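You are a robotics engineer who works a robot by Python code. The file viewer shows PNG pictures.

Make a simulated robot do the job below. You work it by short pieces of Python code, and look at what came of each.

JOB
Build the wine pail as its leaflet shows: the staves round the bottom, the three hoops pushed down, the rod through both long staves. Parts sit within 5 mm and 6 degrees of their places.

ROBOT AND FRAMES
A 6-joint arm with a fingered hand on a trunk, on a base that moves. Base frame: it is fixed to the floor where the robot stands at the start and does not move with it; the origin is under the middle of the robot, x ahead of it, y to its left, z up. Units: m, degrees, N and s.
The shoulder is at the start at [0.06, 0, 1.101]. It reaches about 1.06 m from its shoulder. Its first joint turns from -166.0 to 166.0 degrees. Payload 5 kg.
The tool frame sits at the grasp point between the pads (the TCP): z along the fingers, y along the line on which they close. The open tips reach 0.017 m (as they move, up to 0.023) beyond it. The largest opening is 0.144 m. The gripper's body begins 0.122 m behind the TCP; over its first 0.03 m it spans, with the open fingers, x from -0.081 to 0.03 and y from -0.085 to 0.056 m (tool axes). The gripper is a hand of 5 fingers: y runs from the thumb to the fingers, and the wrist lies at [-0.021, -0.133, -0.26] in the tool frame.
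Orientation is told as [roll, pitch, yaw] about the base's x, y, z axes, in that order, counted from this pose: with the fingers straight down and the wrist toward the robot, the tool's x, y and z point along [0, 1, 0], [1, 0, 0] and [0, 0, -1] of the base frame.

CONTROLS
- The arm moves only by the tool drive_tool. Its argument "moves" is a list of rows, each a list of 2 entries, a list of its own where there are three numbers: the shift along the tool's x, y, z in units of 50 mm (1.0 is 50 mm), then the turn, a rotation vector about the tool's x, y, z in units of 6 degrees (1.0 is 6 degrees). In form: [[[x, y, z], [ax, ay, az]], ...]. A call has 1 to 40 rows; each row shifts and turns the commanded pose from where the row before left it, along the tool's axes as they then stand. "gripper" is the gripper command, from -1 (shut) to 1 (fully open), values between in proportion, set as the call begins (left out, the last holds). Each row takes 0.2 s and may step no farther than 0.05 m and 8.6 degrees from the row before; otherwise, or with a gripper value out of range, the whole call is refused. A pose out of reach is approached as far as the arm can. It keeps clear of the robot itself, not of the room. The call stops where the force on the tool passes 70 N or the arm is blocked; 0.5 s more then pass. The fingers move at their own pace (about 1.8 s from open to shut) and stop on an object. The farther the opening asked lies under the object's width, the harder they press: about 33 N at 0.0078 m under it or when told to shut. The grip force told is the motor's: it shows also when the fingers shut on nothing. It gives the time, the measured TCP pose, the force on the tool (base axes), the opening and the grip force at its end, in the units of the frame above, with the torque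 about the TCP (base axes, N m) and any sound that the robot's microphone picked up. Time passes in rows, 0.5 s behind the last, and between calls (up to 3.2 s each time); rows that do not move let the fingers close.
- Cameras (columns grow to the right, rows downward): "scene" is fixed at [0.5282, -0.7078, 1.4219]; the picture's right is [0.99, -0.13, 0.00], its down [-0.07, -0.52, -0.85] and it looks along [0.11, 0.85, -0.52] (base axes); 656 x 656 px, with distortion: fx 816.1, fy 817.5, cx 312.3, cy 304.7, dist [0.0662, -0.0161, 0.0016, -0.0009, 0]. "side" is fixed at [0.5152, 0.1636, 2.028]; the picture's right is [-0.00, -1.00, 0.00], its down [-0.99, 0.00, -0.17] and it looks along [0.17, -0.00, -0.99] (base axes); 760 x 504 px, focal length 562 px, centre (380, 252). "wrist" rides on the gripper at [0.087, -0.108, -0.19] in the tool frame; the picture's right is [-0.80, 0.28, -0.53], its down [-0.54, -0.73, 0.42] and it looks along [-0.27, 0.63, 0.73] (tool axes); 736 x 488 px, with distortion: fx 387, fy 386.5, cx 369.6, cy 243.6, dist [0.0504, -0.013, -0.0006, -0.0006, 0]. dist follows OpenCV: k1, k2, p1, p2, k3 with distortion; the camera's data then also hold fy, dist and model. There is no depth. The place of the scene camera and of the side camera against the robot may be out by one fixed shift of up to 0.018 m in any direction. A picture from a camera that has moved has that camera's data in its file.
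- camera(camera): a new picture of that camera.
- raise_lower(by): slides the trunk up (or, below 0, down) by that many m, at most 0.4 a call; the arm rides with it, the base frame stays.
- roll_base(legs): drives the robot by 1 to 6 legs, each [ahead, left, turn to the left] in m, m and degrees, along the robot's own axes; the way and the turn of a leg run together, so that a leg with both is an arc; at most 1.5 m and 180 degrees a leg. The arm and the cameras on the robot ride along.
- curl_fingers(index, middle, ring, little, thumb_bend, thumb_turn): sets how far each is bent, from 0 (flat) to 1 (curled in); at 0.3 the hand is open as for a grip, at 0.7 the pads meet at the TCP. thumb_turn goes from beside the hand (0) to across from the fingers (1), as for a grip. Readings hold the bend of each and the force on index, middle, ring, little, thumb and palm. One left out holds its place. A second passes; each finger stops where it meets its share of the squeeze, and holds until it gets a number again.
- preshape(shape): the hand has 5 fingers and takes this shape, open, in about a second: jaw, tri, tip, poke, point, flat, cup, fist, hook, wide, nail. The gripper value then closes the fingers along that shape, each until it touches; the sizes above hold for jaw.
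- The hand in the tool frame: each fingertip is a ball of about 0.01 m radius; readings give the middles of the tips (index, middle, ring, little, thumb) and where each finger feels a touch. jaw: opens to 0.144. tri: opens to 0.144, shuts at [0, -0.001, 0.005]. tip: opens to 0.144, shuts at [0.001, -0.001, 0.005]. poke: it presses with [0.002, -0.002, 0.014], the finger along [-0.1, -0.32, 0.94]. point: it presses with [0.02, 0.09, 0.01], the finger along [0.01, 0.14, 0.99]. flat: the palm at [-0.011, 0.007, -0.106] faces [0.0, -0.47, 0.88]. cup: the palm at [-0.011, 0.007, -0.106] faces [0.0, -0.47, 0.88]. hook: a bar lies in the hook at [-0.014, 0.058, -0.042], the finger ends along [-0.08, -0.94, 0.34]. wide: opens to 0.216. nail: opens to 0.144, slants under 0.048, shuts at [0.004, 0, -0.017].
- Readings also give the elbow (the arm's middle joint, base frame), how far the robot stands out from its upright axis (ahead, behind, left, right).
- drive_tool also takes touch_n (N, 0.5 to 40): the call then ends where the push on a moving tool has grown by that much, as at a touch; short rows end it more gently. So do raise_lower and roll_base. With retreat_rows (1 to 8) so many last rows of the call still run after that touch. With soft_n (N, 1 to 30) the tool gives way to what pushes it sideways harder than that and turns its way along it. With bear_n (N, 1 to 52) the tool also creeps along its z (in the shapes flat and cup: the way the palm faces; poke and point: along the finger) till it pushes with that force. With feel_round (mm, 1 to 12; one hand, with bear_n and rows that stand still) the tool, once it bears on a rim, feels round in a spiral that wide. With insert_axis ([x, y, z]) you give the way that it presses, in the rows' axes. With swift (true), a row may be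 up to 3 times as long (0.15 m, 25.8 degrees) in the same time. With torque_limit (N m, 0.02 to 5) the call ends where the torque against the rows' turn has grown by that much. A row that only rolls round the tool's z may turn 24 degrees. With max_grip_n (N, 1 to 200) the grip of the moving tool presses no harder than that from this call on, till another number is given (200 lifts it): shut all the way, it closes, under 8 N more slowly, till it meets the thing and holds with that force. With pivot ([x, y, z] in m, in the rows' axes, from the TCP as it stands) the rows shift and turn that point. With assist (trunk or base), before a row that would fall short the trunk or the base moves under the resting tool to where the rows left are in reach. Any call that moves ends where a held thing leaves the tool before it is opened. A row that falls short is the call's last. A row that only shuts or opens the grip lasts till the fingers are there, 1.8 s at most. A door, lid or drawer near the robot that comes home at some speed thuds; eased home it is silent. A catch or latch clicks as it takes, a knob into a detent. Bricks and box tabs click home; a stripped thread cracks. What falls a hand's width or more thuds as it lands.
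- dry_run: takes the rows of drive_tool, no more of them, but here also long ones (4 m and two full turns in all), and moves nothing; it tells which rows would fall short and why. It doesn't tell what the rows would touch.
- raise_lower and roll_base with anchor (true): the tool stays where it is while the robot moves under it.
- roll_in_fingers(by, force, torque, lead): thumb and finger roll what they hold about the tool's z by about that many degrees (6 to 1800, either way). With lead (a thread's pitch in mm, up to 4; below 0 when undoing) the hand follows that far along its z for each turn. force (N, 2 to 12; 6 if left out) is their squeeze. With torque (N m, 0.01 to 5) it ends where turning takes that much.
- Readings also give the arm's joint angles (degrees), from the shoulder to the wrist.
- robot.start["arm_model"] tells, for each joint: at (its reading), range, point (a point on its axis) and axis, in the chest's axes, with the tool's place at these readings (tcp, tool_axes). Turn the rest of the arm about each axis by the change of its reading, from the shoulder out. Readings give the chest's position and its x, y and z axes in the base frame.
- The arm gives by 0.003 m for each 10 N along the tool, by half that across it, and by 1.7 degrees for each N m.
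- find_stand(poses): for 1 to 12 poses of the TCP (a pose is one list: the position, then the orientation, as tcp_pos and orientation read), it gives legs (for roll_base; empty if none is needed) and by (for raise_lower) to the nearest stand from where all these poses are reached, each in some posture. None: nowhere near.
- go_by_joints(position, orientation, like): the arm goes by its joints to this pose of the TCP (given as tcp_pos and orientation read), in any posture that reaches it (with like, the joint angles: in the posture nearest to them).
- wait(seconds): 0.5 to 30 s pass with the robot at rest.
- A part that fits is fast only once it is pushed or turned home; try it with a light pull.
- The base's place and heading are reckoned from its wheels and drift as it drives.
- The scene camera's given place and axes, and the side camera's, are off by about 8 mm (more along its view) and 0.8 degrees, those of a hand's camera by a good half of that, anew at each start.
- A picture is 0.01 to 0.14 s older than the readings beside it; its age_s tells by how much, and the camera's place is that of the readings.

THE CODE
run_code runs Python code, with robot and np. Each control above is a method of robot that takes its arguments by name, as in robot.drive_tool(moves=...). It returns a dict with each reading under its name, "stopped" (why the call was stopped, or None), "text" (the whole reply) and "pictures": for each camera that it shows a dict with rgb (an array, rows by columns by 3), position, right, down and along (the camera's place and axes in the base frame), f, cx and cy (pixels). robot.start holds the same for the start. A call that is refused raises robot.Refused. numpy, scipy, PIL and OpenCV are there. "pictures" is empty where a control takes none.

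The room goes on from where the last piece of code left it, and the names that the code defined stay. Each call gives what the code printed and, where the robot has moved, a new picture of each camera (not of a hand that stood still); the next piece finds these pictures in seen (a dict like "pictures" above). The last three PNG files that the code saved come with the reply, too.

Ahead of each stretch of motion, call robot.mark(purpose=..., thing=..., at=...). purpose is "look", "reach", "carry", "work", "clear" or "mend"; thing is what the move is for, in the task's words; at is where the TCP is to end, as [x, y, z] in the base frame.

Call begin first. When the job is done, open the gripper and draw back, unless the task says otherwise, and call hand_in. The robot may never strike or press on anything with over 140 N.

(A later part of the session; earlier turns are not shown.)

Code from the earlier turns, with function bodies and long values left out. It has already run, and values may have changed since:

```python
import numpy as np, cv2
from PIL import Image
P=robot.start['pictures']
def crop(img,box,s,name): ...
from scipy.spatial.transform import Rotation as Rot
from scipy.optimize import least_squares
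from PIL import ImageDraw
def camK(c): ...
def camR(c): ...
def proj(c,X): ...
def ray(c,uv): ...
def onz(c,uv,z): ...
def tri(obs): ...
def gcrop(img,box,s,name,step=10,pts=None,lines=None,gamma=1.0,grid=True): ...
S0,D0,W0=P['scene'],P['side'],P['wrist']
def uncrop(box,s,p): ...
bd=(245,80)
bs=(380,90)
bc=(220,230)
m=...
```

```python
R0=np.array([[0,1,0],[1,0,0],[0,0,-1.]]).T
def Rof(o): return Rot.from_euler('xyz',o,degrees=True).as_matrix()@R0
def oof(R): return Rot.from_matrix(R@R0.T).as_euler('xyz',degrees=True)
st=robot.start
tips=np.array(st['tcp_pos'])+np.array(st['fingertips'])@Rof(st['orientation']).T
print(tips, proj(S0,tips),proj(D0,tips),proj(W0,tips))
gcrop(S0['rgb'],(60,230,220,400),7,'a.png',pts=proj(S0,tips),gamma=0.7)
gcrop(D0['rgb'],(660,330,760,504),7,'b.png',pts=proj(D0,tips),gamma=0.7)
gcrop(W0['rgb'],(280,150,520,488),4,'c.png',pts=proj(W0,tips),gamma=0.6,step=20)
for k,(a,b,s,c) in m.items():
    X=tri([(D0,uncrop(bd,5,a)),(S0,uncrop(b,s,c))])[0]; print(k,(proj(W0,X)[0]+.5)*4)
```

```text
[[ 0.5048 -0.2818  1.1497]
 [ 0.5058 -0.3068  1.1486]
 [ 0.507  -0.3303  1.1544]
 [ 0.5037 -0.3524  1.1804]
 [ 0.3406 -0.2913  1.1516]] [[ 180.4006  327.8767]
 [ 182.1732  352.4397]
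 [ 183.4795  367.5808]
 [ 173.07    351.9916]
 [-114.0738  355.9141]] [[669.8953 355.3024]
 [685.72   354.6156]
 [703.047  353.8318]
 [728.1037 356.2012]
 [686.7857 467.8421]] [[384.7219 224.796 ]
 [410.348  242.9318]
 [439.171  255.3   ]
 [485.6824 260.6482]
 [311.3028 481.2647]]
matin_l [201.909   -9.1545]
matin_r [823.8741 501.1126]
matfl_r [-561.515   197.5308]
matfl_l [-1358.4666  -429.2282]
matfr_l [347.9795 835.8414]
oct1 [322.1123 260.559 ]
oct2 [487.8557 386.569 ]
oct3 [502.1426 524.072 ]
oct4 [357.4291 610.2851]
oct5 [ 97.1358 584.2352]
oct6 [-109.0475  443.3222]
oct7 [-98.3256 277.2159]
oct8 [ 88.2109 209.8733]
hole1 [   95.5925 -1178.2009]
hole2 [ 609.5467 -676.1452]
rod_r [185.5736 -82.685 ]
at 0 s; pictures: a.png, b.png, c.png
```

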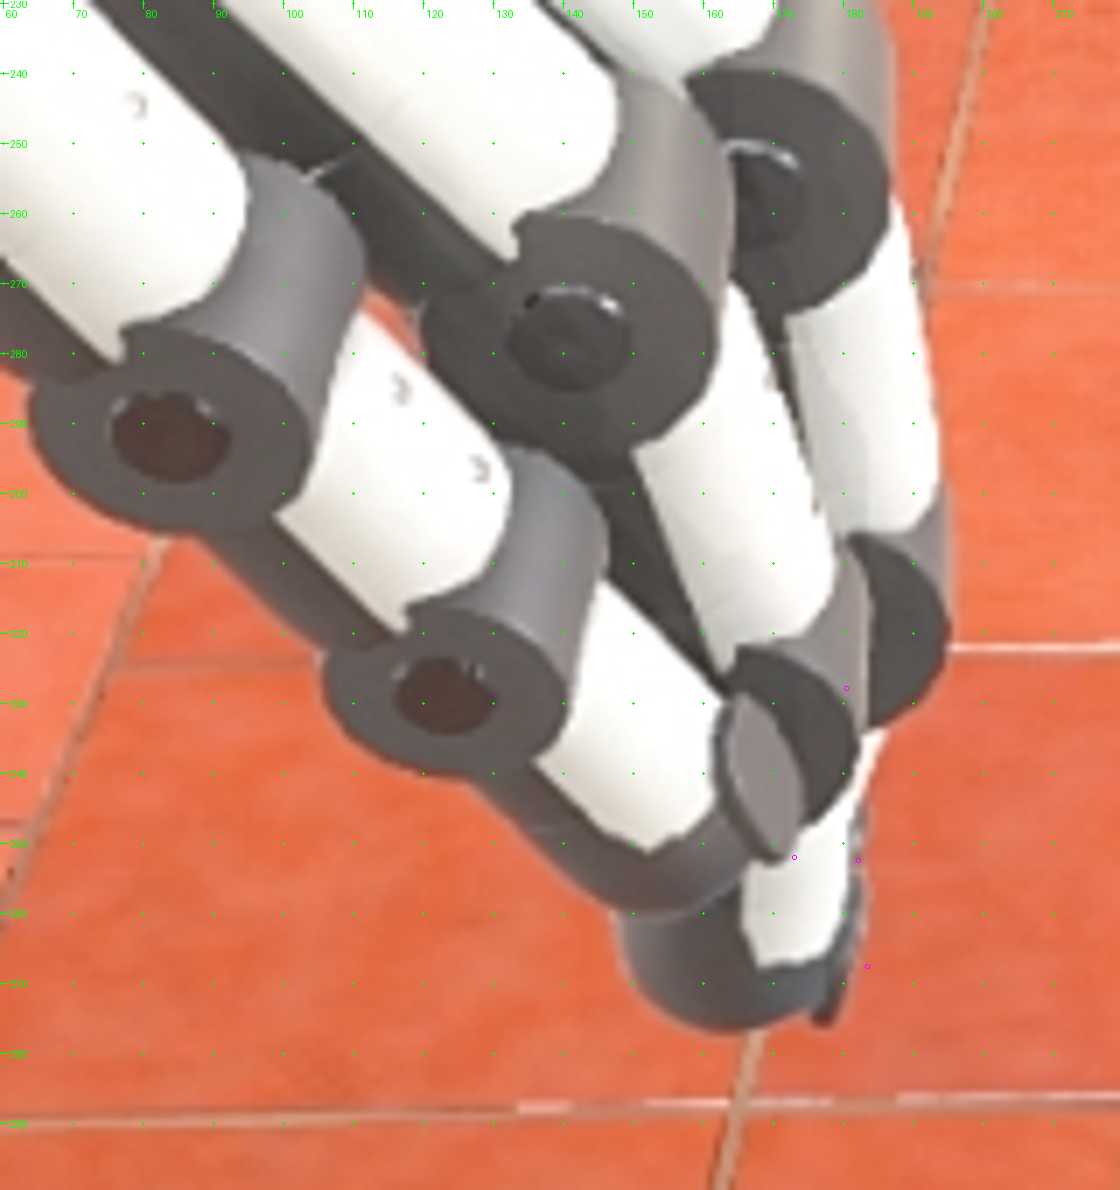

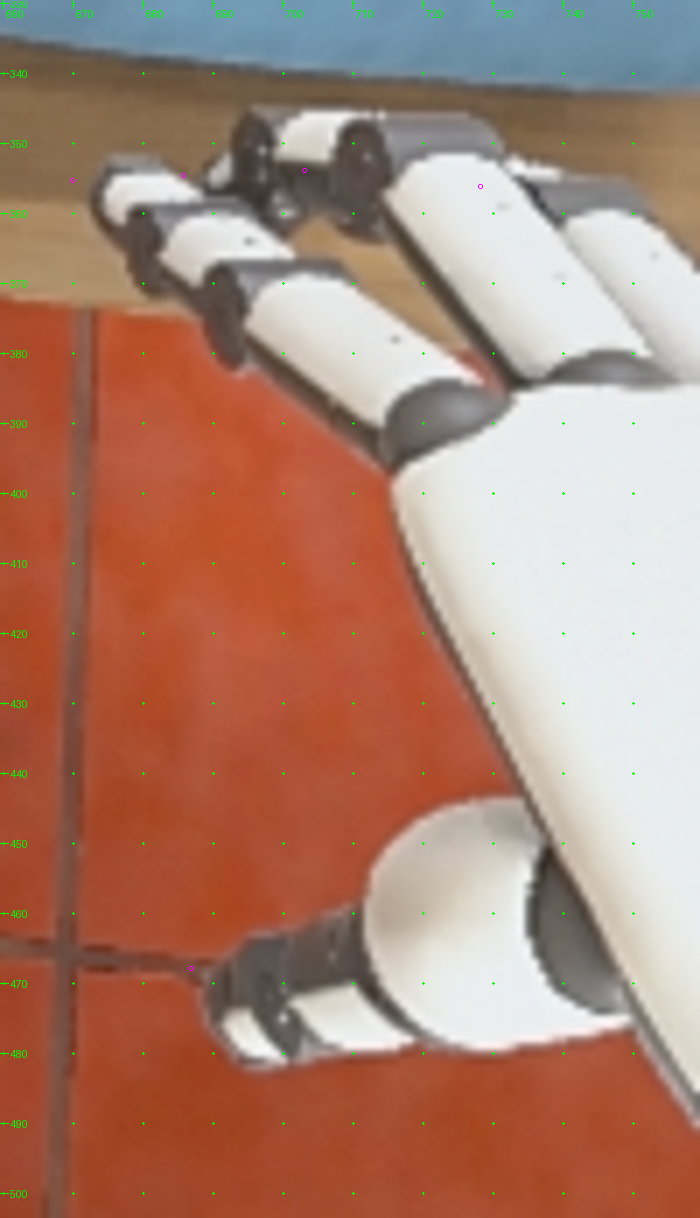

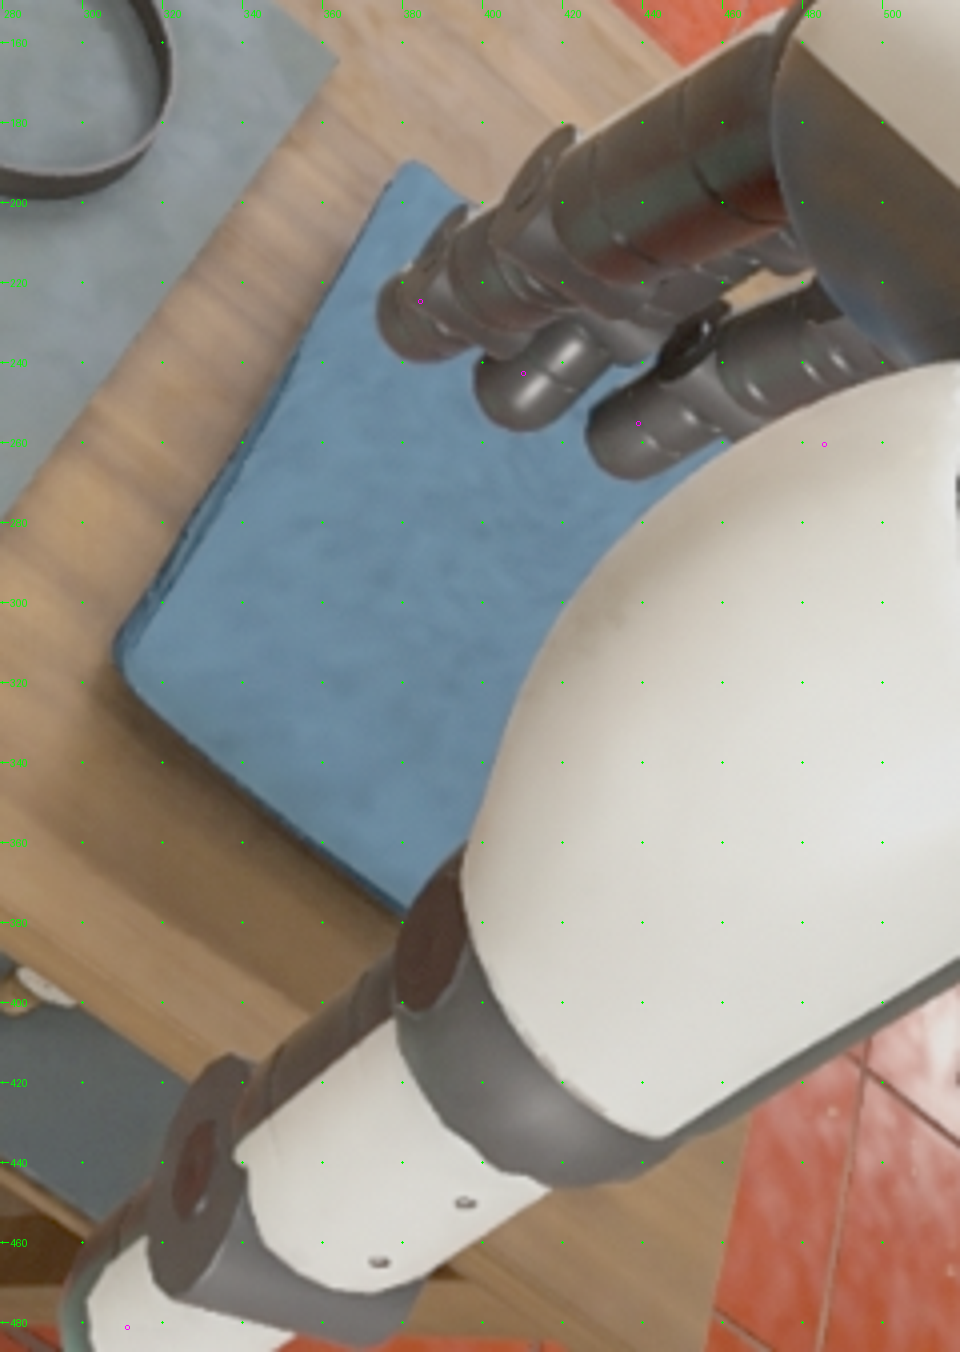

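```python
def adj(c,p,Rt=None):
    # p: 3 translation,3 rotvec ; in base frame (fixed cams) or camera frame (wrist)
    c=dict(c); R=camR(c)
    if Rt=='w':
        c['position']=c['position']+R.T@p[:3]; R2=Rot.from_rotvec(p[3:]).as_matrix()@R
    else:
        c['position']=c['position']+p[:3]; R2=R@Rot.from_rotvec(p[3:]).as_matrix().T
    c['right'],c['down'],c['along']=R2; return c
OBS=[] # (point, camkind, cam, uv, sigma)
for k,(a,b,s,c) in m.items():
    OBS+= [(k,'D',D0,uncrop(bd,5,a),.5),(k,'S',S0,uncrop(b,s,c),.5)]
for k,p in {'matin_l':(212,43),'matin_r':(815,528),'matfr_l':(350,856),'matfr_r':(980,1298),'matback_r':(1458,658),'oct8':(112,254),'oct1':(337,298),'oct2':(489,419),'oct3':(499,556),'oct4':(358,634),'oct5':(111,612)}.items():
    OBS.append((k,'W',W0,uncrop((0,0),4,p),.5))
OBS+=[('matfr_r','S',S0,uncrop((200,380),3,(51,763)),.5),('matfr_r','D',D0,uncrop((460,130),5,(664,1107)),.5),('matback_r','D',D0,uncrop((460,130),5,(719,148)),.5)]
KN=[(tips[3],'S',S0,(154,344),3),(tips[2],'S',S0,(164,361),3),(tips[0],'D',D0,(678.5,358),1.2),(tips[4],'D',D0,(694.5,474),1.2),(tips[0],'W',W0,(384.5,228.5),1.2),(tips[1],'W',W0,(409.5,245.5),1.2),(tips[2],'W',W0,(438,257.5),1.2)]
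CAL={'S':np.zeros(6),'D':np.zeros(6),'W':np.zeros(6)}
def C(c,kind): return adj(c,CAL[kind],'w' if kind=='W' else None)
def BA(extra=None,verbose=True):
    global PT
    names=sorted(set(o[0] for o in OBS))
    X0=np.array([tri([(C(o[2],o[1]),o[3]) for o in OBS if o[0]==n])[0] for n in names])
    def res(x,detail=False):
        cal={'S':x[:6],'D':x[6:12],'W':x[12:18]}; X=dict(zip(names,x[21:].reshape(-1,3))); sh=x[18:21]
        cache={}
        def cc(k,c):
            if id(c) not in cache: cache[id(c)]=adj(c,cal[k],'w' if k=='W' else None)
            return cache[id(c)]
        r=[(proj(cc(k,c),X[n])[0]-uv)/s for n,k,c,uv,s in OBS]
        r+=[(proj(cc(k,c),p)[0]-uv)/s for p,k,c,uv,s in KN]
        if detail: return r
        r+=[(cal['S'][:3]-sh)/.006,(cal['D'][:3]-sh)/.006,sh/.008,cal['S'][3:]/.01,cal['D'][3:]/.01,cal['W'][:3]/.003,cal['W'][3:]/.006]
        for pre in ('mat','oct'):
            z=np.array([X[n][2] for n in names if n.startswith(pre)]); r.append((z-z.mean())/.0003)
        if extra: r+=extra(X)
        return np.concatenate(r)
    sol=least_squares(res,np.r_[CAL['S'],CAL['D'],CAL['W'],np.zeros(3),X0.ravel()],x_scale=.01,loss='soft_l1',f_scale=2)
    x=sol.x; CAL.update(S=x[:6],D=x[6:12],W=x[12:18]); PT=dict(zip(names,x[21:].reshape(-1,3)))
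    if verbose:
        print('cost',sol.cost,CAL)
        cov=np.linalg.inv(sol.jac.T@sol.jac); sd=np.sqrt(np.diag(cov))[21:].reshape(-1,3)
        for n,s in zip(names,sd): print(n,PT[n],s*1000)
        for o,r in zip(OBS+KN,res(x,True)):
            if np.abs(r).max()>1.8: print('res',o[0],o[1],r*o[4])
BA()
```

```text
cost 21.34064260525419 {'S': array([ 0.0118, -0.0022,  0.0013, -0.0117,  0.0102, -0.001 ]), 'D': array([ 0.0064, -0.0038, -0.011 ,  0.0099,  0.0018,  0.001 ]), 'W': array([-0.0004, -0.0008, -0.0052, -0.0042, -0.0017,  0.0007])}
hole1 [0.9669 0.3394 1.0262] [4.9836 4.837  2.2591]
hole2 [0.9452 0.1641 1.0256] [4.3183 3.7302 2.0007]
matback_r [ 0.9293 -0.3181  0.8303] [3.9406 2.335  3.1161]
matfl_l [0.6028 0.4423 0.8302] [3.7066 5.6264 3.1294]
matfl_r [0.5746 0.2111 0.8303] [2.813  3.8959 3.1108]
matfr_l [ 0.5435 -0.038   0.8303] [1.8946 2.1345 3.094 ]
matfr_r [ 0.5154 -0.2682  0.8302] [1.3088 1.1136 3.0994]
matin_l [0.7861 0.1849 0.8303] [3.7461 3.9447 3.1089]
matin_r [ 0.7561 -0.0624  0.8303] [2.9906 2.2885 3.0978]
oct1 [0.7043 0.0835 0.8496] [2.9341 3.0632 2.8683]
oct2 [0.6969 0.0273 0.8497] [2.7542 2.6629 2.8625]
oct3 [ 0.653  -0.0068  0.8496] [2.4369 2.3969 2.8607]
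oct4 [ 0.5986 -0.0001  0.8497] [2.1825 2.3688 2.8599]
oct5 [0.5642 0.0437 0.8497] [2.1628 2.6341 2.8604]
oct6 [0.5704 0.0986 0.8496] [2.3921 3.0707 2.8663]
oct7 [0.6147 0.1333 0.8497] [2.6647 3.3109 2.8668]
oct8 [0.6695 0.1265 0.8497] [2.8697 3.3147 2.8668]
rod_r [0.8038 0.2022 0.8374] [3.8621 4.0214 3.2335]
at 0 s; pictures: none, as the robot has not moved
```

```python
gcrop(S0['rgb'],(425,95,590,250),8,'a.png',gamma=1.6,grid=False)
gcrop(D0['rgb'],(268,86,448,220),8,'b.png',gamma=1.6,grid=False)
gcrop(S0['rgb'],(430,270,580,380),9,'c.png',gamma=1.0,grid=False)
```

```text
at 0 s; pictures: a.png, b.png, c.png
```

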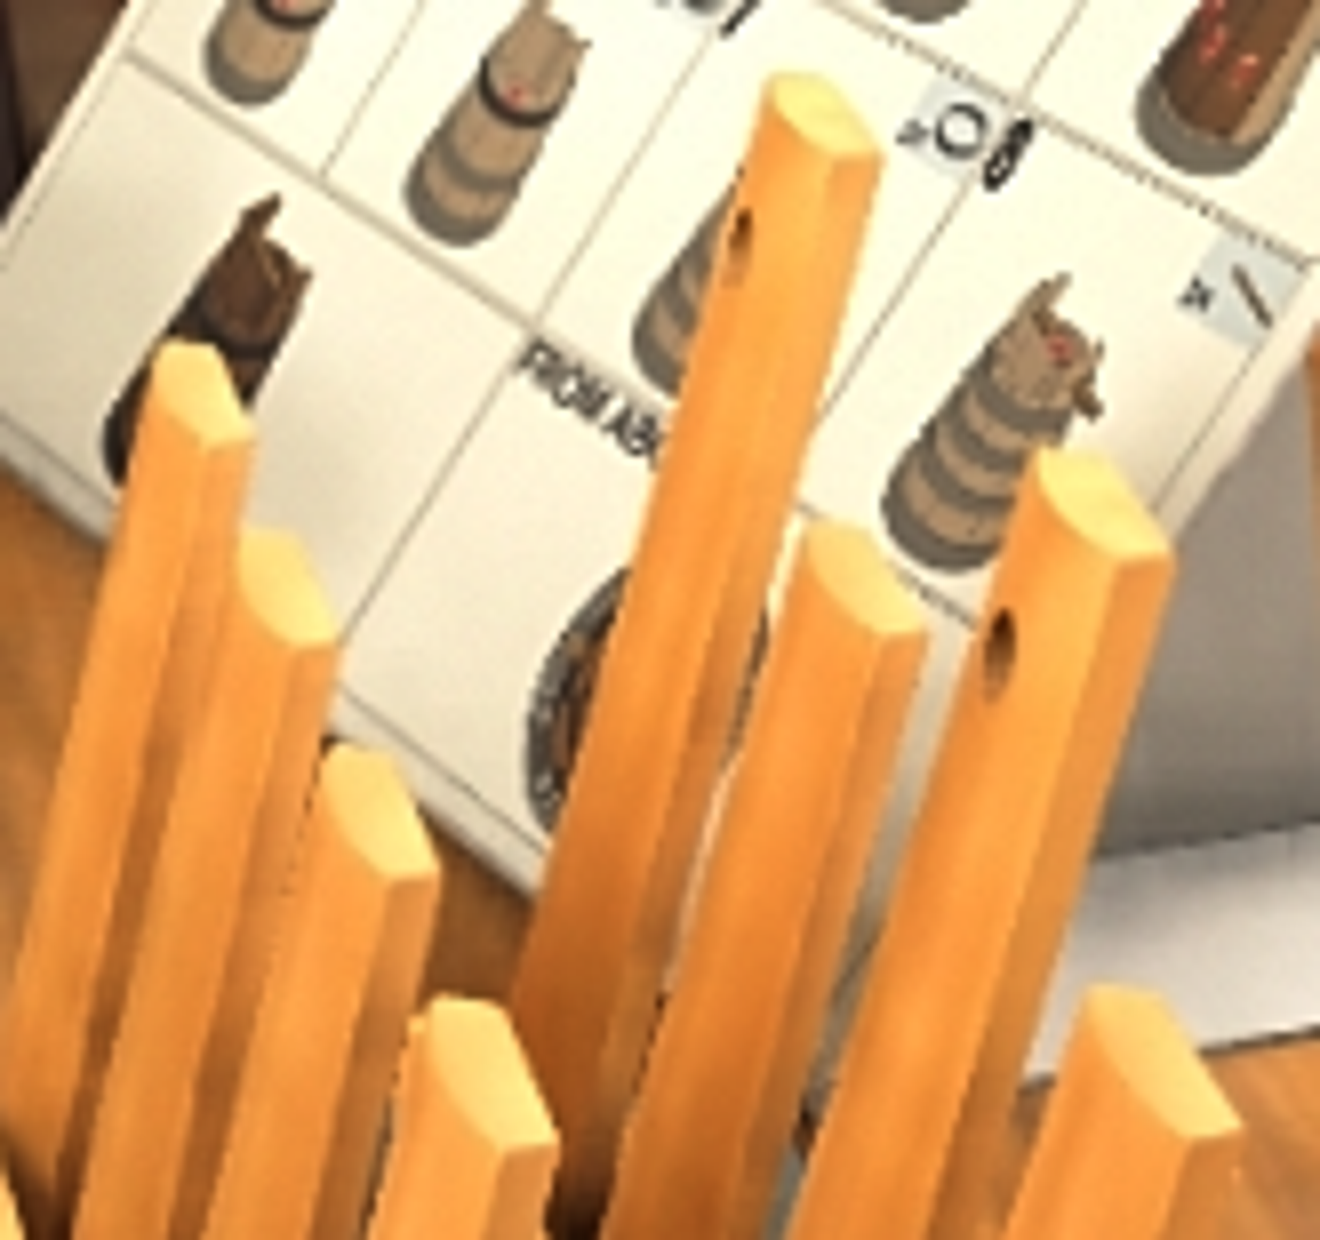

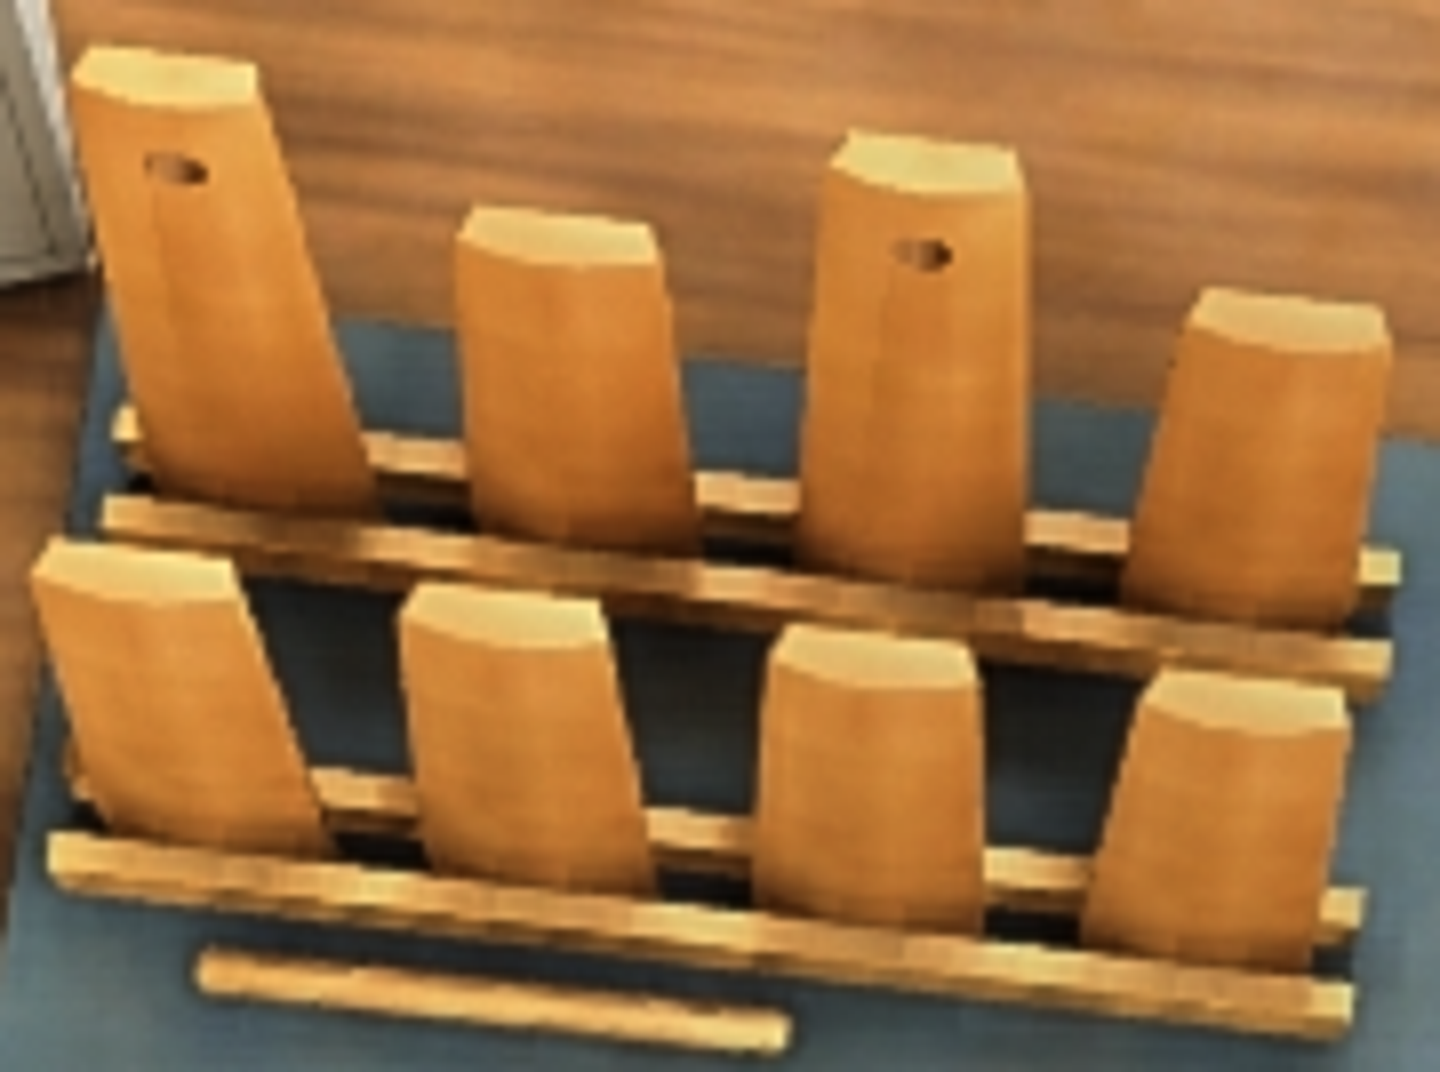

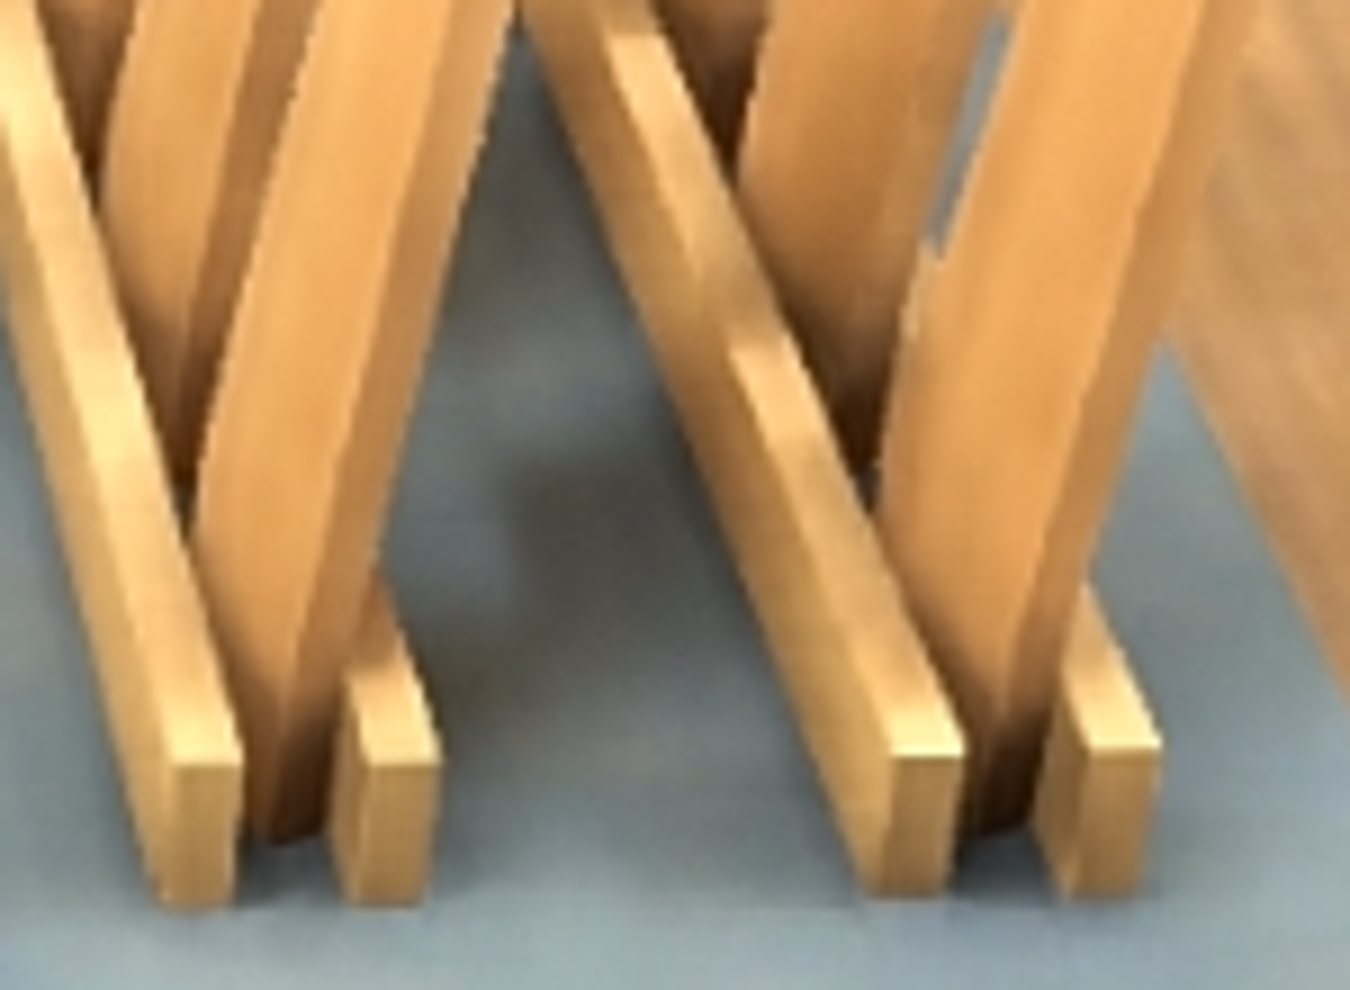

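```python
sd={'B1':((90,46),(255,63),(260,96),(72,77)),'B2':((474,205),(652,224),(661,260),(455,238)),'B3':((850,130),(1016,150),(1025,188),(829,167)),'B4':((1206,288),(1383,307),(1390,345),(1185,322)),
'F1':((52,540),(233,560),(238,592),(31,571)),'F2':((421,583),(600,601),(609,642),(398,615)),'F3':((788,623),(968,644),(977,682),(768,660)),'F4':((1162,668),(1343,688),(1351,724),(1139,704))}
sc={'B1':((815,76),(882,152),(834,160),(768,75)),'B2':((862,524),(927,628),(877,635),(810,522)),'B3':((1098,452),(1172,550),(1117,562),(1037,450)),'B4':((1153,988),(1243,1131),(1186,1138),(1090,986)),
'F1':((213,345),(252,436),(205,444),(163,342)),'F2':((293,532),(336,640),(293,648),(240,527)),'F3':((386,752),(437,875),(388,880),(330,746)),'F4':((497,1001),(555,1143),(502,1149),(432,995))}
for k in sd:
    for j,n in enumerate(('il','ir','or','ol')):
        OBS+=[(k+n,'D',D0,uncrop((268,86),8,sd[k][j]),.5),(k+n,'S',S0,uncrop((425,95),8,sc[k][j]),.6)]
for n,a,b,w in [('rkF_f',(175,766),(1352,1016),(619,230)),('rkF_b',(441,764),(1366,890),(681,198)),('rkB_f',(892,757),(1390,675),(783,160)),('rkB_b',(1161,746),(1401,553),(836,126))]:
    OBS+=[(n,'S',S0,uncrop((430,270),9,a),.5),(n,'D',D0,uncrop((268,86),8,b),.6),(n,'W',W0,uncrop((0,0),4,w),.7)]
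BA(verbose=False);print(CAL)
def wsframe():
    d=(PT['matfl_l']-PT['matfr_r']);a=np.arctan2(d[1],d[0])-np.pi/2
    c=np.mean([PT['oct%d'%i] for i in range(1,9)],0)
    return a,c
a,c=wsframe();print(np.degrees(a),c)
Rz=lambda d:Rot.from_euler('z',d,degrees=True).as_matrix()
for n in PT: print(n,PT[n],(PT[n]-c)@Rz(np.degrees(a))*1000)
Sc,Dc=C(S0,'S'),C(D0,'D')
zm=PT['matin_l'][2]
print((onz(Sc,[uncrop((430,270),9,p) for p in [(272,843),(163,908),(232,908),(355,908),(424,906),(872,900),(947,897),(1068,902),(1138,900)]],zm)-c)@Rz(np.degrees(a))*1000)
```

```text
{'S': array([ 0.0123, -0.0017,  0.0011, -0.0116,  0.0114, -0.0007]), 'D': array([ 0.0064, -0.0007, -0.0144,  0.0059,  0.0023,  0.0018]), 'W': array([-0.0008, -0.0006, -0.0055, -0.0047, -0.0034,  0.0012])}
-6.982584919885813 [0.6332 0.0622 0.8507]
B1il [0.983  0.3544 1.049 ] [311.6047 332.6162 198.3063]
B1ir [0.9801 0.3165 1.0484] [313.3394 294.5703 197.6556]
B1ol [0.976  0.3584 1.0483] [304.1691 335.7387 197.5719]
B1or [0.9717 0.3153 1.048 ] [305.1712 292.3767 197.3034]
B2il [0.9663 0.2708 1.0013] [305.2218 247.5377 150.536 ]
B2ir [0.9614 0.2283 1.0009] [305.5383 204.7937 150.1581]
B2ol [0.9588 0.2752 1.0003] [297.2718 251.0103 149.5628]
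B2or [0.9522 0.226  1.0013] [296.6524 201.4264 150.5593]
B3il [0.9627 0.1803 1.0492] [312.6501 157.3584 198.5155]
B3ir [0.9583 0.1424 1.0491] [312.8603 119.2015 198.3898]
B3ol [0.9548 0.185  1.0482] [304.2875 161.0013 197.4715]
B3or [0.9492 0.1404 1.0487] [304.1386 116.1072 197.9939]
B4il [0.9445 0.0965 1.0018] [304.76    71.9697 151.0974]
B4ir [0.9401 0.0545 1.0006] [305.5635  29.7169 149.867 ]
B4ol [0.9371 0.1014 1.0003] [296.831   75.8902 149.58  ]
B4or [0.931  0.0529 1.001 ] [296.6872  27.0288 150.2653]
F1il [0.8831 0.3688 1.0014] [210.772  334.7367 150.6585]
F1ir [0.878  0.326  1.0012] [210.9042 291.6794 150.5107]
F1ol [0.8756 0.3737 1.0007] [202.6751 338.663  149.9283]
F1or [0.8698 0.3248 1.0009] [202.8548 289.4371 150.1822]
F2il [0.8721 0.2816 1.002 ] [210.4083 246.8153 151.2481]
F2ir [0.8674 0.2396 1.0008] [210.8186 204.6317 150.0636]
F2ol [0.8646 0.2869 1.0012] [202.3087 251.2027 150.4877]
F2or [0.8587 0.2372 1.0008] [202.4756 201.1459 150.1202]
F3il [0.8619 0.1954 1.0011] [210.783  160.0678 150.3839]
F3ir [0.8569 0.1532 1.0001] [210.9655 117.572  149.3722]
F3ol [0.8539 0.1999 1.0006] [202.2567 163.578  149.8646]
F3or [0.8482 0.151  1.0009] [202.5482 114.3033 150.1308]
F4il [0.851  0.1078 1.0016] [210.6367  71.7351 150.9056]
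F4ir [0.8459 0.0655 1.0008] [210.7059  29.1918 150.0868]
F4ol [0.843  0.1131 1.0006] [202.008   76.0491 149.8556]
F4or [0.8375 0.0637 1.0014] [202.5438  26.4091 150.6869]
hole1 [0.9652 0.338  1.0263] [296.0167 314.1394 175.6124]
hole2 [0.9441 0.1635 1.0256] [296.2004 138.3583 174.8721]
matback_r [ 0.9283 -0.3183  0.8315] [ 339.163  -341.7956  -19.1906]
matfl_l [0.6018 0.4396 0.8315] [-77.0502 370.8197 -19.2048]
matfl_r [0.5739 0.2095 0.8316] [-76.7667 139.0094 -19.1295]
matfr_l [ 0.543  -0.0389  0.8316] [ -77.2305 -111.262   -19.136 ]
matfr_r [ 0.5151 -0.2686  0.8315] [ -77.0502 -342.6416  -19.2715]
matin_l [0.7848 0.1834 0.8315] [135.7496 138.7259 -19.2185]
matin_r [ 0.7551 -0.0633  0.8315] [ 136.2028 -109.703   -19.2033]
oct1 [0.7034 0.0824 0.8506] [67.1981 28.6099 -0.087 ]
oct2 [0.6961 0.0263 0.8507] [ 66.7632 -27.9067  -0.0019]
oct3 [ 0.6523 -0.0077  0.8507] [ 27.3738 -67.04    -0.0198]
oct4 [ 0.598  -0.001   0.8508] [-27.3231 -67.026    0.0369]
oct5 [0.5637 0.0426 0.8507] [-66.6717 -27.854    0.0123]
oct6 [0.5699 0.0974 0.8506] [-67.1928  27.3008  -0.0849]
oct7 [0.6139 0.132  0.8508] [-27.633   66.9791   0.0495]
oct8 [0.6687 0.1253 0.8508] [27.4855 66.937   0.0949]
rkB_b [0.9303 0.0357 0.8568] [298.0952   9.8805   6.1012]
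rkB_f [0.8953 0.039  0.8559] [262.9511   8.8381   5.1552]
rkF_b [0.837  0.0468 0.8558] [204.0733   9.5639   5.0866]
rkF_f [0.8021 0.0502 0.8565] [169.0779   8.667    5.7716]
rod_r [0.8025 0.2007 0.8383] [151.1529 158.087  -12.3862]
[[186.605   25.4324 -19.2185]
 [169.6851  11.2231 -19.2185]
 [178.8507  11.0093 -19.2185]
 [195.1712  10.6334 -19.2185]
 [204.3981  10.8669 -19.2185]
 [263.9099  10.8854 -19.2185]
 [273.9579  11.3363 -19.2185]
 [289.6049   9.8984 -19.2185]
 [298.9182  10.1473 -19.2185]]
at 0 s; pictures: none, as the robot has not moved
```

```python
from scipy.ndimage import map_coordinates, gaussian_filter
def circ(c,r,n=72,z=None):
    t=np.linspace(0,2*np.pi,n+1); return np.c_[c[0]+r*np.cos(t),c[1]+r*np.sin(t),np.full(n+1,c[2] if z is None else z)]
Wc=C(W0,'W')
def fitcirc(obs,x0,zfix=None):
    def res(x):
        r=[]
        for cam,pts in obs:
            X=onz(cam,pts,x[2] if zfix is None else zfix); r+=list(np.hypot(X[:,0]-x[0],X[:,1]-x[1])-x[3])
        return np.array(r)*1000
    s=least_squares(res,x0); return s.x,np.round(s.fun,1)
U=lambda b,s,L:[uncrop(b,s,p) for p in L]
# top rim (mid line)
print('pan',fitcirc([(Sc,U(bc,6,[(83,830),(962,830),(540,1101),(540,574),(270,1047),(800,1036)])),(Dc,U(bd,5,[(733,1070),(1139,1072),(938,866),(935,1276)])),(Wc,U((0,0),4,[(561,510),(280,681),(130,218),(513,606)]))],[.633,.062,.85,.085]))
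print('med',fitcirc([(Sc,U(bc,6,[(345,250),(975,240),(660,398),(660,90)])),(Dc,U(bd,5,[(226,925),(584,930),(405,748),(400,1100)]))],[.69,.29,.85,.075]))
print('small',fitcirc([(Sc,U((200,380),3,[(163,315),(589,305),(380,463),(375,158)])),(Dc,U((460,130),5,[(149,830),(480,835),(310,667),(315,1003)])),(Wc,U((0,0),4,[(553,780),(989,845),(735,645),(800,988)]))],[.62,-.13,.85,.07]))
print('large',fitcirc([(Sc,U((200,380),3,[(683,325),(1202,420),(1000,563),(900,189)])),(Dc,U((460,130),5,[(232,420),(602,435),(410,248),(420,611)])),(Wc,U((0,0),4,[(934,570),(1293,665),(1055,464),(1175,773)]))],[.79,-.18,.85,.08]))
print('bottom edges: small',onz(Sc,U((200,380),3,[(380,513),(375,196)]),zm),'large',onz(Sc,U((200,380),3,[(990,613),(895,227)]),zm),'med',onz(Sc,U(bc,6,[(660,473),(660,151)]),zm))
print('rod',onz(Dc,U((268,86),8,[(195,968),(793,1032)]),zm+.006),onz(Sc,U(bc,6,[(1158,415),(1215,410),(1085,100),(1133,100)]),zm+.006))
print('table',onz(Dc,[(30,296),(250,317),(450,338),(680,371)],zm-.009))
AM=robot.start['arm_model']; JI=[0,1,3,4,5,6]
q_at=np.array(AM['at']); JP=np.array(AM['point']); JA=np.array(AM['axis']); JR=np.array(AM['range'])[JI]
TA=np.array(AM['tool_axes']).T; u_,s_,v_=np.linalg.svd(TA); TA=u_@v_
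def fk(q,full=False):
    R=np.eye(3);t=np.zeros(3);pts=[];axs=[]
    for k,j in enumerate(JI):
        ax=JA[j]/np.linalg.norm(JA[j])
        pts.append(R@JP[j]+t);axs.append(R@ax)
        Rj=Rot.from_rotvec(ax*np.radians(q[k]-q_at[j])).as_matrix()
        t=R@(JP[j]-Rj@JP[j])+t;R=R@Rj
    p=R@np.array(AM['tcp'])+t
    return (p,R@TA,np.array(pts),np.array(axs)) if full else (p,R@TA)
def ik(p,R,q0,it=60):
    q=np.array(q0,float)
    for i in range(it):
        pp,RR,pts,axs=fk(q,True)
        e=np.r_[p-pp,.3*Rot.from_matrix(R@RR.T).as_rotvec()]
        J=np.r_[np.cross(axs,pp-pts).T,.3*axs.T]
        if np.linalg.norm(e)<2e-5: break
        dq=np.degrees(J.T@np.linalg.solve(J@J.T+1e-5*np.eye(6),e)); q+=dq*min(1,15/np.abs(dq).max())
    return q,np.linalg.norm(e),np.linalg.svd(J)[1][-1]
print(fk(q_at[JI],True))
```

```text
pan (array([0.6335, 0.0628, 0.8499, 0.0856]), array([ 0.5,  0.7,  1.4,  0.1, -1.1,  0.6, -1.5, -1.4, -1.3,  0.4,  0.5,  0.6,  1.4, -0.8]))
med (array([0.6944, 0.2837, 0.8512, 0.0741]), array([-0.6,  0.7, -1.2, -1. ,  0.8,  0.8, -0.4,  0.8]))
small (array([ 0.6267, -0.1252,  0.8493,  0.0689]), array([ 0.4,  1.1, -0. ,  0.6, -0.2, -0.9,  0.5,  1. , -0.5,  0.1, -1.5, -0.6]))
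large (array([ 0.7989, -0.1759,  0.8489,  0.0789]), array([ 0.6,  0.8,  0.3,  0.7, -0.3, -1. ,  0. ,  0.2,  0.1,  0.5, -1.3, -0.6]))
bottom edges: small [[ 0.6176 -0.1969  0.8315]
 [ 0.6371 -0.0562  0.8315]] large [[ 0.788  -0.2574  0.8315]
 [ 0.8142 -0.0977  0.8315]] med [[0.6839 0.2113 0.8315]
 [0.707  0.3603 0.8315]]
rod [[0.8208 0.3598 0.8375]
 [0.803  0.1987 0.8375]] [[0.7978 0.2092 0.8375]
 [0.8111 0.2094 0.8375]
 [0.8156 0.3595 0.8375]
 [0.8275 0.3576 0.8375]]
table [[ 0.6292  0.9149  0.8225]
 [ 0.5849  0.4443  0.8225]
 [ 0.5413  0.0234  0.8225]
 [ 0.474  -0.4505  0.8225]]
(array([ 0.4228, -0.291 ,  0.0547]), array([[ 0.0008,  1.    , -0.0004],
       [ 1.    , -0.0008, -0.0004],
       [-0.0004, -0.0004, -1.    ]]), array([[ 0.0598,  0.0002, -0.1714],
       [ 0.0597,  0.0003,  0.0003],
       [ 0.0464,  0.0183,  0.3554],
       [ 0.1273, -0.0915,  0.3686],
       [ 0.2895, -0.312 ,  0.315 ],
       [ 0.3316, -0.3121,  0.2591]]), array([[ 0.0002, -0.0002, -1.    ],
       [ 0.8055,  0.5927,  0.    ],
       [ 0.8055,  0.5927,  0.    ],
       [ 0.5816, -0.7904, -0.1922],
       [ 0.9906,  0.067 ,  0.1196],
       [ 0.6015, -0.0008, -0.7989]]))
at 0 s; pictures: none, as the robot has not moved
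```

```python
def show(r,keys=('stopped','clock','tcp_pos','orientation','contact_force','wrist_torque','gripper_width','finger_force','finger forces','joint angles')):
    print({k:r.get(k) for k in keys})
    for k in r:
        if k not in keys and k not in ('text','pictures','shape','bend','fingertips','elbow','trunk travel left (down, up)','robot x, y, heading','stands out','chest position','chest axes','finger forces','joint angles','wrist_torque','finger_force','gripper_width','contact_force','orientation','tcp_pos','clock'): print('  ',k,r[k])
robot.mark(purpose='reach',thing='long stave',at=[0.955,0.161,1.04])
r=robot.preshape(shape='tri'); print(r['text'])
```

```text
clock: 0.9
tcp_pos: [0.4238, -0.2916, 1.1549]
orientation: [0.0, 0.0, -0.1]
contact_force: [-0.5, 0.0, 0.3]
wrist_torque: [-0.01, 0.01, 0.0]
gripper_width: 0.1436
finger_force: 0.0
shape: tri
bend: [0.3, 0.3, 0.94, 0.93, 0.31, 0.97]
finger forces: [0.1, 0.1, 0.1, 0.1, 0.1, 0.0]
fingertips: [[0.012, 0.0805, 0.0053], [-0.012, 0.0825, 0.0065], [-0.0356, -0.0104, -0.075], [-0.0522, -0.0122, -0.08], [0.0002, -0.0833, 0.0032]]
joint angles: [53.7, -10.0, 0.0, 111.0, 14.7, 70.1, -85.5]
elbow: [0.0443, 0.0169, 1.455]
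trunk travel left (down, up): [-0.51, 0.08]
robot x, y, heading: [0.0035, -0.005, -0.1]
stands out: [0.531, 0.319, 0.319, 0.38]
chest position: [0.0003, -0.0007, 1.1015]
chest axes: [[1.0, 0.0, -0.0002], [0.0, 1.0, 0.0002], [0.0002, -0.0002, 1.0]]
at 1 s; pictures: scene, wrist, side
```

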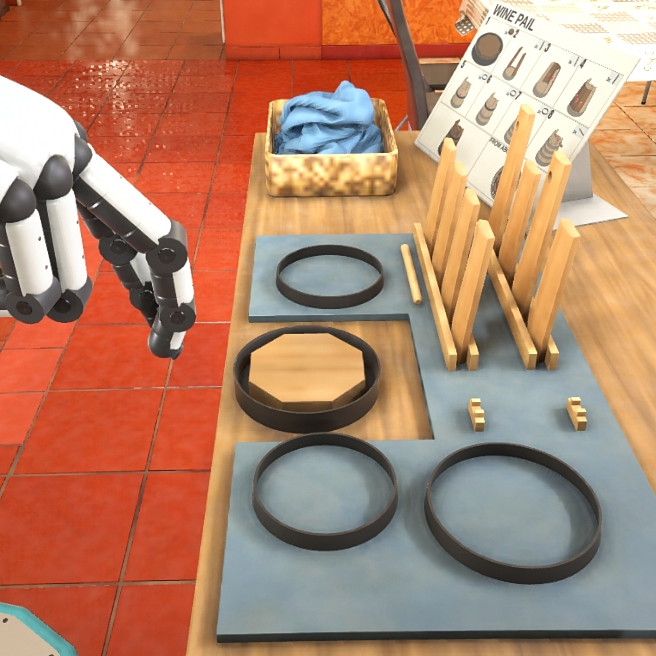

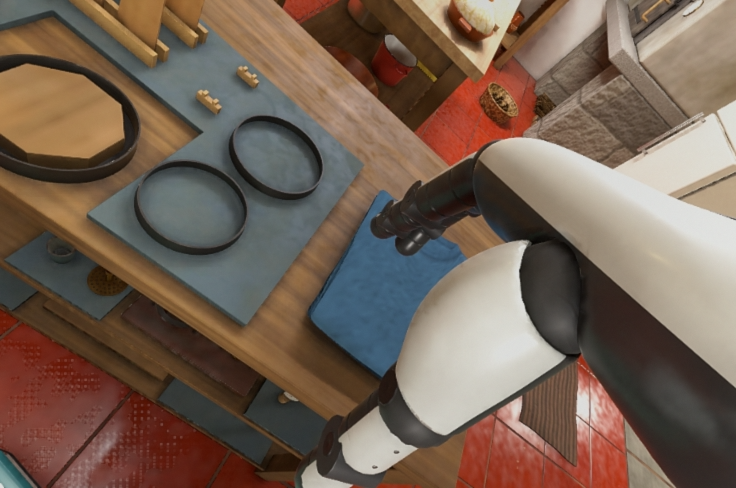

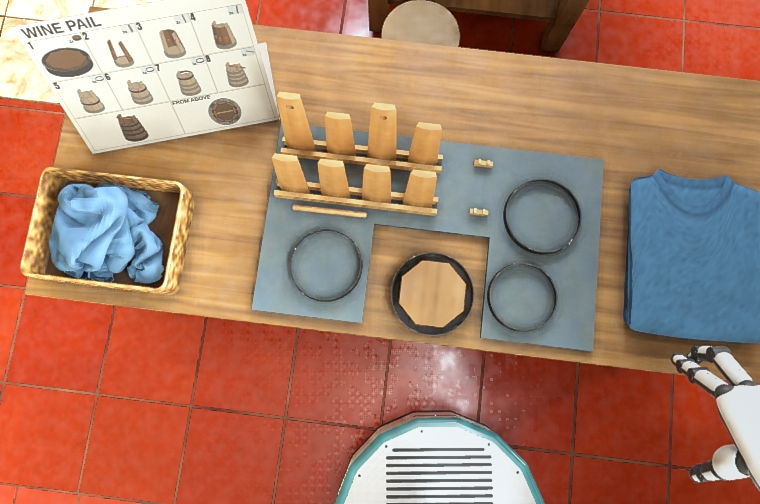

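```python
S1=seen['scene']; r1=r
gcrop(S1['rgb'],(0,110,210,380),5,'a.png',gamma=.7)
def toolplane(cam,uv,r,x):
    R=Rof(r['orientation']);p=np.array(r['tcp_pos']);o=(cam['position']-p)@R;d=ray(cam,uv)[0]@R
    return o+d*(x-o[0])/d[0]
for n,uv,x in [('littlePIP',(24,307),-.068),('ringPIP',(63,307),-.049),('midPIP',(170,256),-.024),('midDIP',(178,317),-.022),('midtip',(164,343),-.012),('idxPIP',(113,250),.006),('idxDIP',(143,297),.004),('midMCP',(72,150),-.012),('ringMCP',(52,175),-.036),('litMCP',(12,200),-.06)]:
    print(n,toolplane(Sc,uv,r1,x))
YAW=np.degrees(a); CEN=np.array([.6333,.0624,.8507]); ZM=.8315
def Rst(phi,pitch=6,roll=0): return Rz(phi)@Rot.from_euler('y',pitch,degrees=True).as_matrix()@Rot.from_euler('x',roll,degrees=True).as_matrix()@R0
def nv(phi): return np.array([np.cos(np.radians(phi)),np.sin(np.radians(phi)),0])
qs=np.array(r1['joint angles'])[JI]
def track(poses,q,ch,hd=0):
    out=[]
    for p,R in poses:
        q,e,s=ik(Rz(hd).T@(p-ch),Rz(hd).T@R,q); out.append(np.r_[q,e*1000,s])
    return np.array(out)
def interp(p0,Ra,p1,Rb,n):
    w=Rot.from_matrix(Rb@Ra.T).as_rotvec()
    return [(p0+(p1-p0)*t,Rot.from_rotvec(w*t).as_matrix()@Ra) for t in np.linspace(0,1,n+1)[1:]]
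ch=np.array([.14,.08,1.15])
p0=np.array(r1['tcp_pos'])+ch-np.array([0,0,1.1])
pB1=np.array([.975,.335,1.04])
T=track(interp(p0,Rof([0,0,0]),pB1,Rst(YAW),10),qs,ch); print(T.round(2)); qB=T[-1,:6]
for sg in (1,-1):
    L=interp(pB1,Rst(YAW),CEN-.057*nv(YAW)+[0,0,.15],Rst(YAW),8)
    L+=[(CEN-.057*nv(YAW+sg*d)+[0,0,.15],Rst(YAW+sg*d)) for d in range(15,181,15)]
    print(track(L,qB,ch)[7:].round(2))
```

```text
littlePIP [-0.068   0.0229 -0.0584]
ringPIP [-0.049   0.0365 -0.0452]
midPIP [-0.024   0.0912 -0.0568]
midDIP [-0.022   0.0915 -0.0164]
midtip [-0.012   0.081   0.0073]
idxPIP [ 0.006   0.0578 -0.0471]
idxDIP [ 0.004   0.0709 -0.0158]
midMCP [-0.012   0.0483 -0.1146]
ringMCP [-0.036   0.0411 -0.1116]
litMCP [-0.06    0.0264 -0.1105]
[[ 43.13 -11.55 114.63  13.77  61.47 -72.49   0.     0.11]
 [ 32.29 -11.13 116.38  10.71  53.42 -57.86   0.     0.09]
 [ 21.84  -8.46 116.     5.42  46.84 -42.16   0.     0.08]
 [ 12.37  -3.81 113.51  -1.68  42.35 -26.31   0.     0.08]
 [  4.19   2.41 108.95  -9.54  40.25 -11.6    0.     0.08]
 [ -2.68   9.77 102.36 -16.9   40.44   0.67   0.     0.08]
 [ -8.37  18.07  93.71 -22.91  42.66   9.76   0.     0.09]
 [-13.08  27.29  82.69 -27.42  46.77  15.53   0.     0.09]
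 [-16.99  37.86  68.44 -30.83  53.03  18.1    0.     0.08]
 [-20.25  51.43  47.86 -34.01  63.03  16.97   0.     0.06]]
[[   4.07  -18.47  146.98  -10.25   23.82    0.44    0.      0.04]
 [  12.58  -16.21  145.16   19.46   27.76  -49.39    0.      0.05]
 [  19.04  -11.42  141.03   29.84   38.02  -82.33    0.      0.07]
 [  22.9    -5.36  135.2    29.24   49.1  -103.71    0.01    0.09]
 [  24.44    1.05  128.31   24.36   59.59 -119.57    0.      0.12]
 [  24.2     7.29  120.89   17.77   69.41 -132.78    0.      0.13]
 [  22.67   13.11  113.39   10.44   78.65 -144.76    0.02    0.13]
 [  20.21   18.36  106.18    2.74   87.34 -156.3     0.01    0.12]
 [  17.11   22.9    99.62   -5.15   95.32 -167.8     0.01    0.12]
 [  13.56   26.61   94.07  -13.1   102.33 -179.39    0.01    0.11]
 [   9.71   29.34   89.88  -20.87  107.98 -190.96    0.01    0.1 ]
 [   5.68   30.95   87.38  -28.15  111.83 -202.17    0.01    0.1 ]
 [   1.58   31.34   86.77  -34.54  113.49 -212.57    0.      0.1 ]]
[[  4.07 -18.47 146.98 -10.25  23.82   0.44   0.     0.04]
 [ -4.83 -17.42 146.15 -39.14  30.71  44.17   0.     0.05]
 [-12.19 -13.45 142.82 -51.9   42.37  68.69   0.     0.08]
 [-17.03  -7.74 137.56 -55.95  54.02  83.14   0.     0.1 ]
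 [-19.39  -1.38 131.   -56.32  64.6   92.88   0.     0.12]
 [-19.76   4.97 123.72 -55.18  74.22 100.19   0.     0.13]
 [-18.66  10.97 116.21 -53.48  83.09 106.27   0.     0.12]
 [-16.52  16.45 108.85 -51.56  91.27 111.83   0.01   0.12]
 [-13.63  21.27 102.   -49.45  98.65 117.4    0.     0.11]
 [-10.23  25.32  96.02 -46.98 104.96 123.4    0.01   0.1 ]
 [ -6.48  28.43  91.28 -43.87 109.82 130.23   0.01   0.1 ]
 [ -2.51  30.48  88.11 -39.79 112.78 138.19   0.     0.1 ]
 [  1.58  31.34  86.77 -34.54 113.49 147.43   0.     0.1 ]]
at 1 s; pictures: a.png
```

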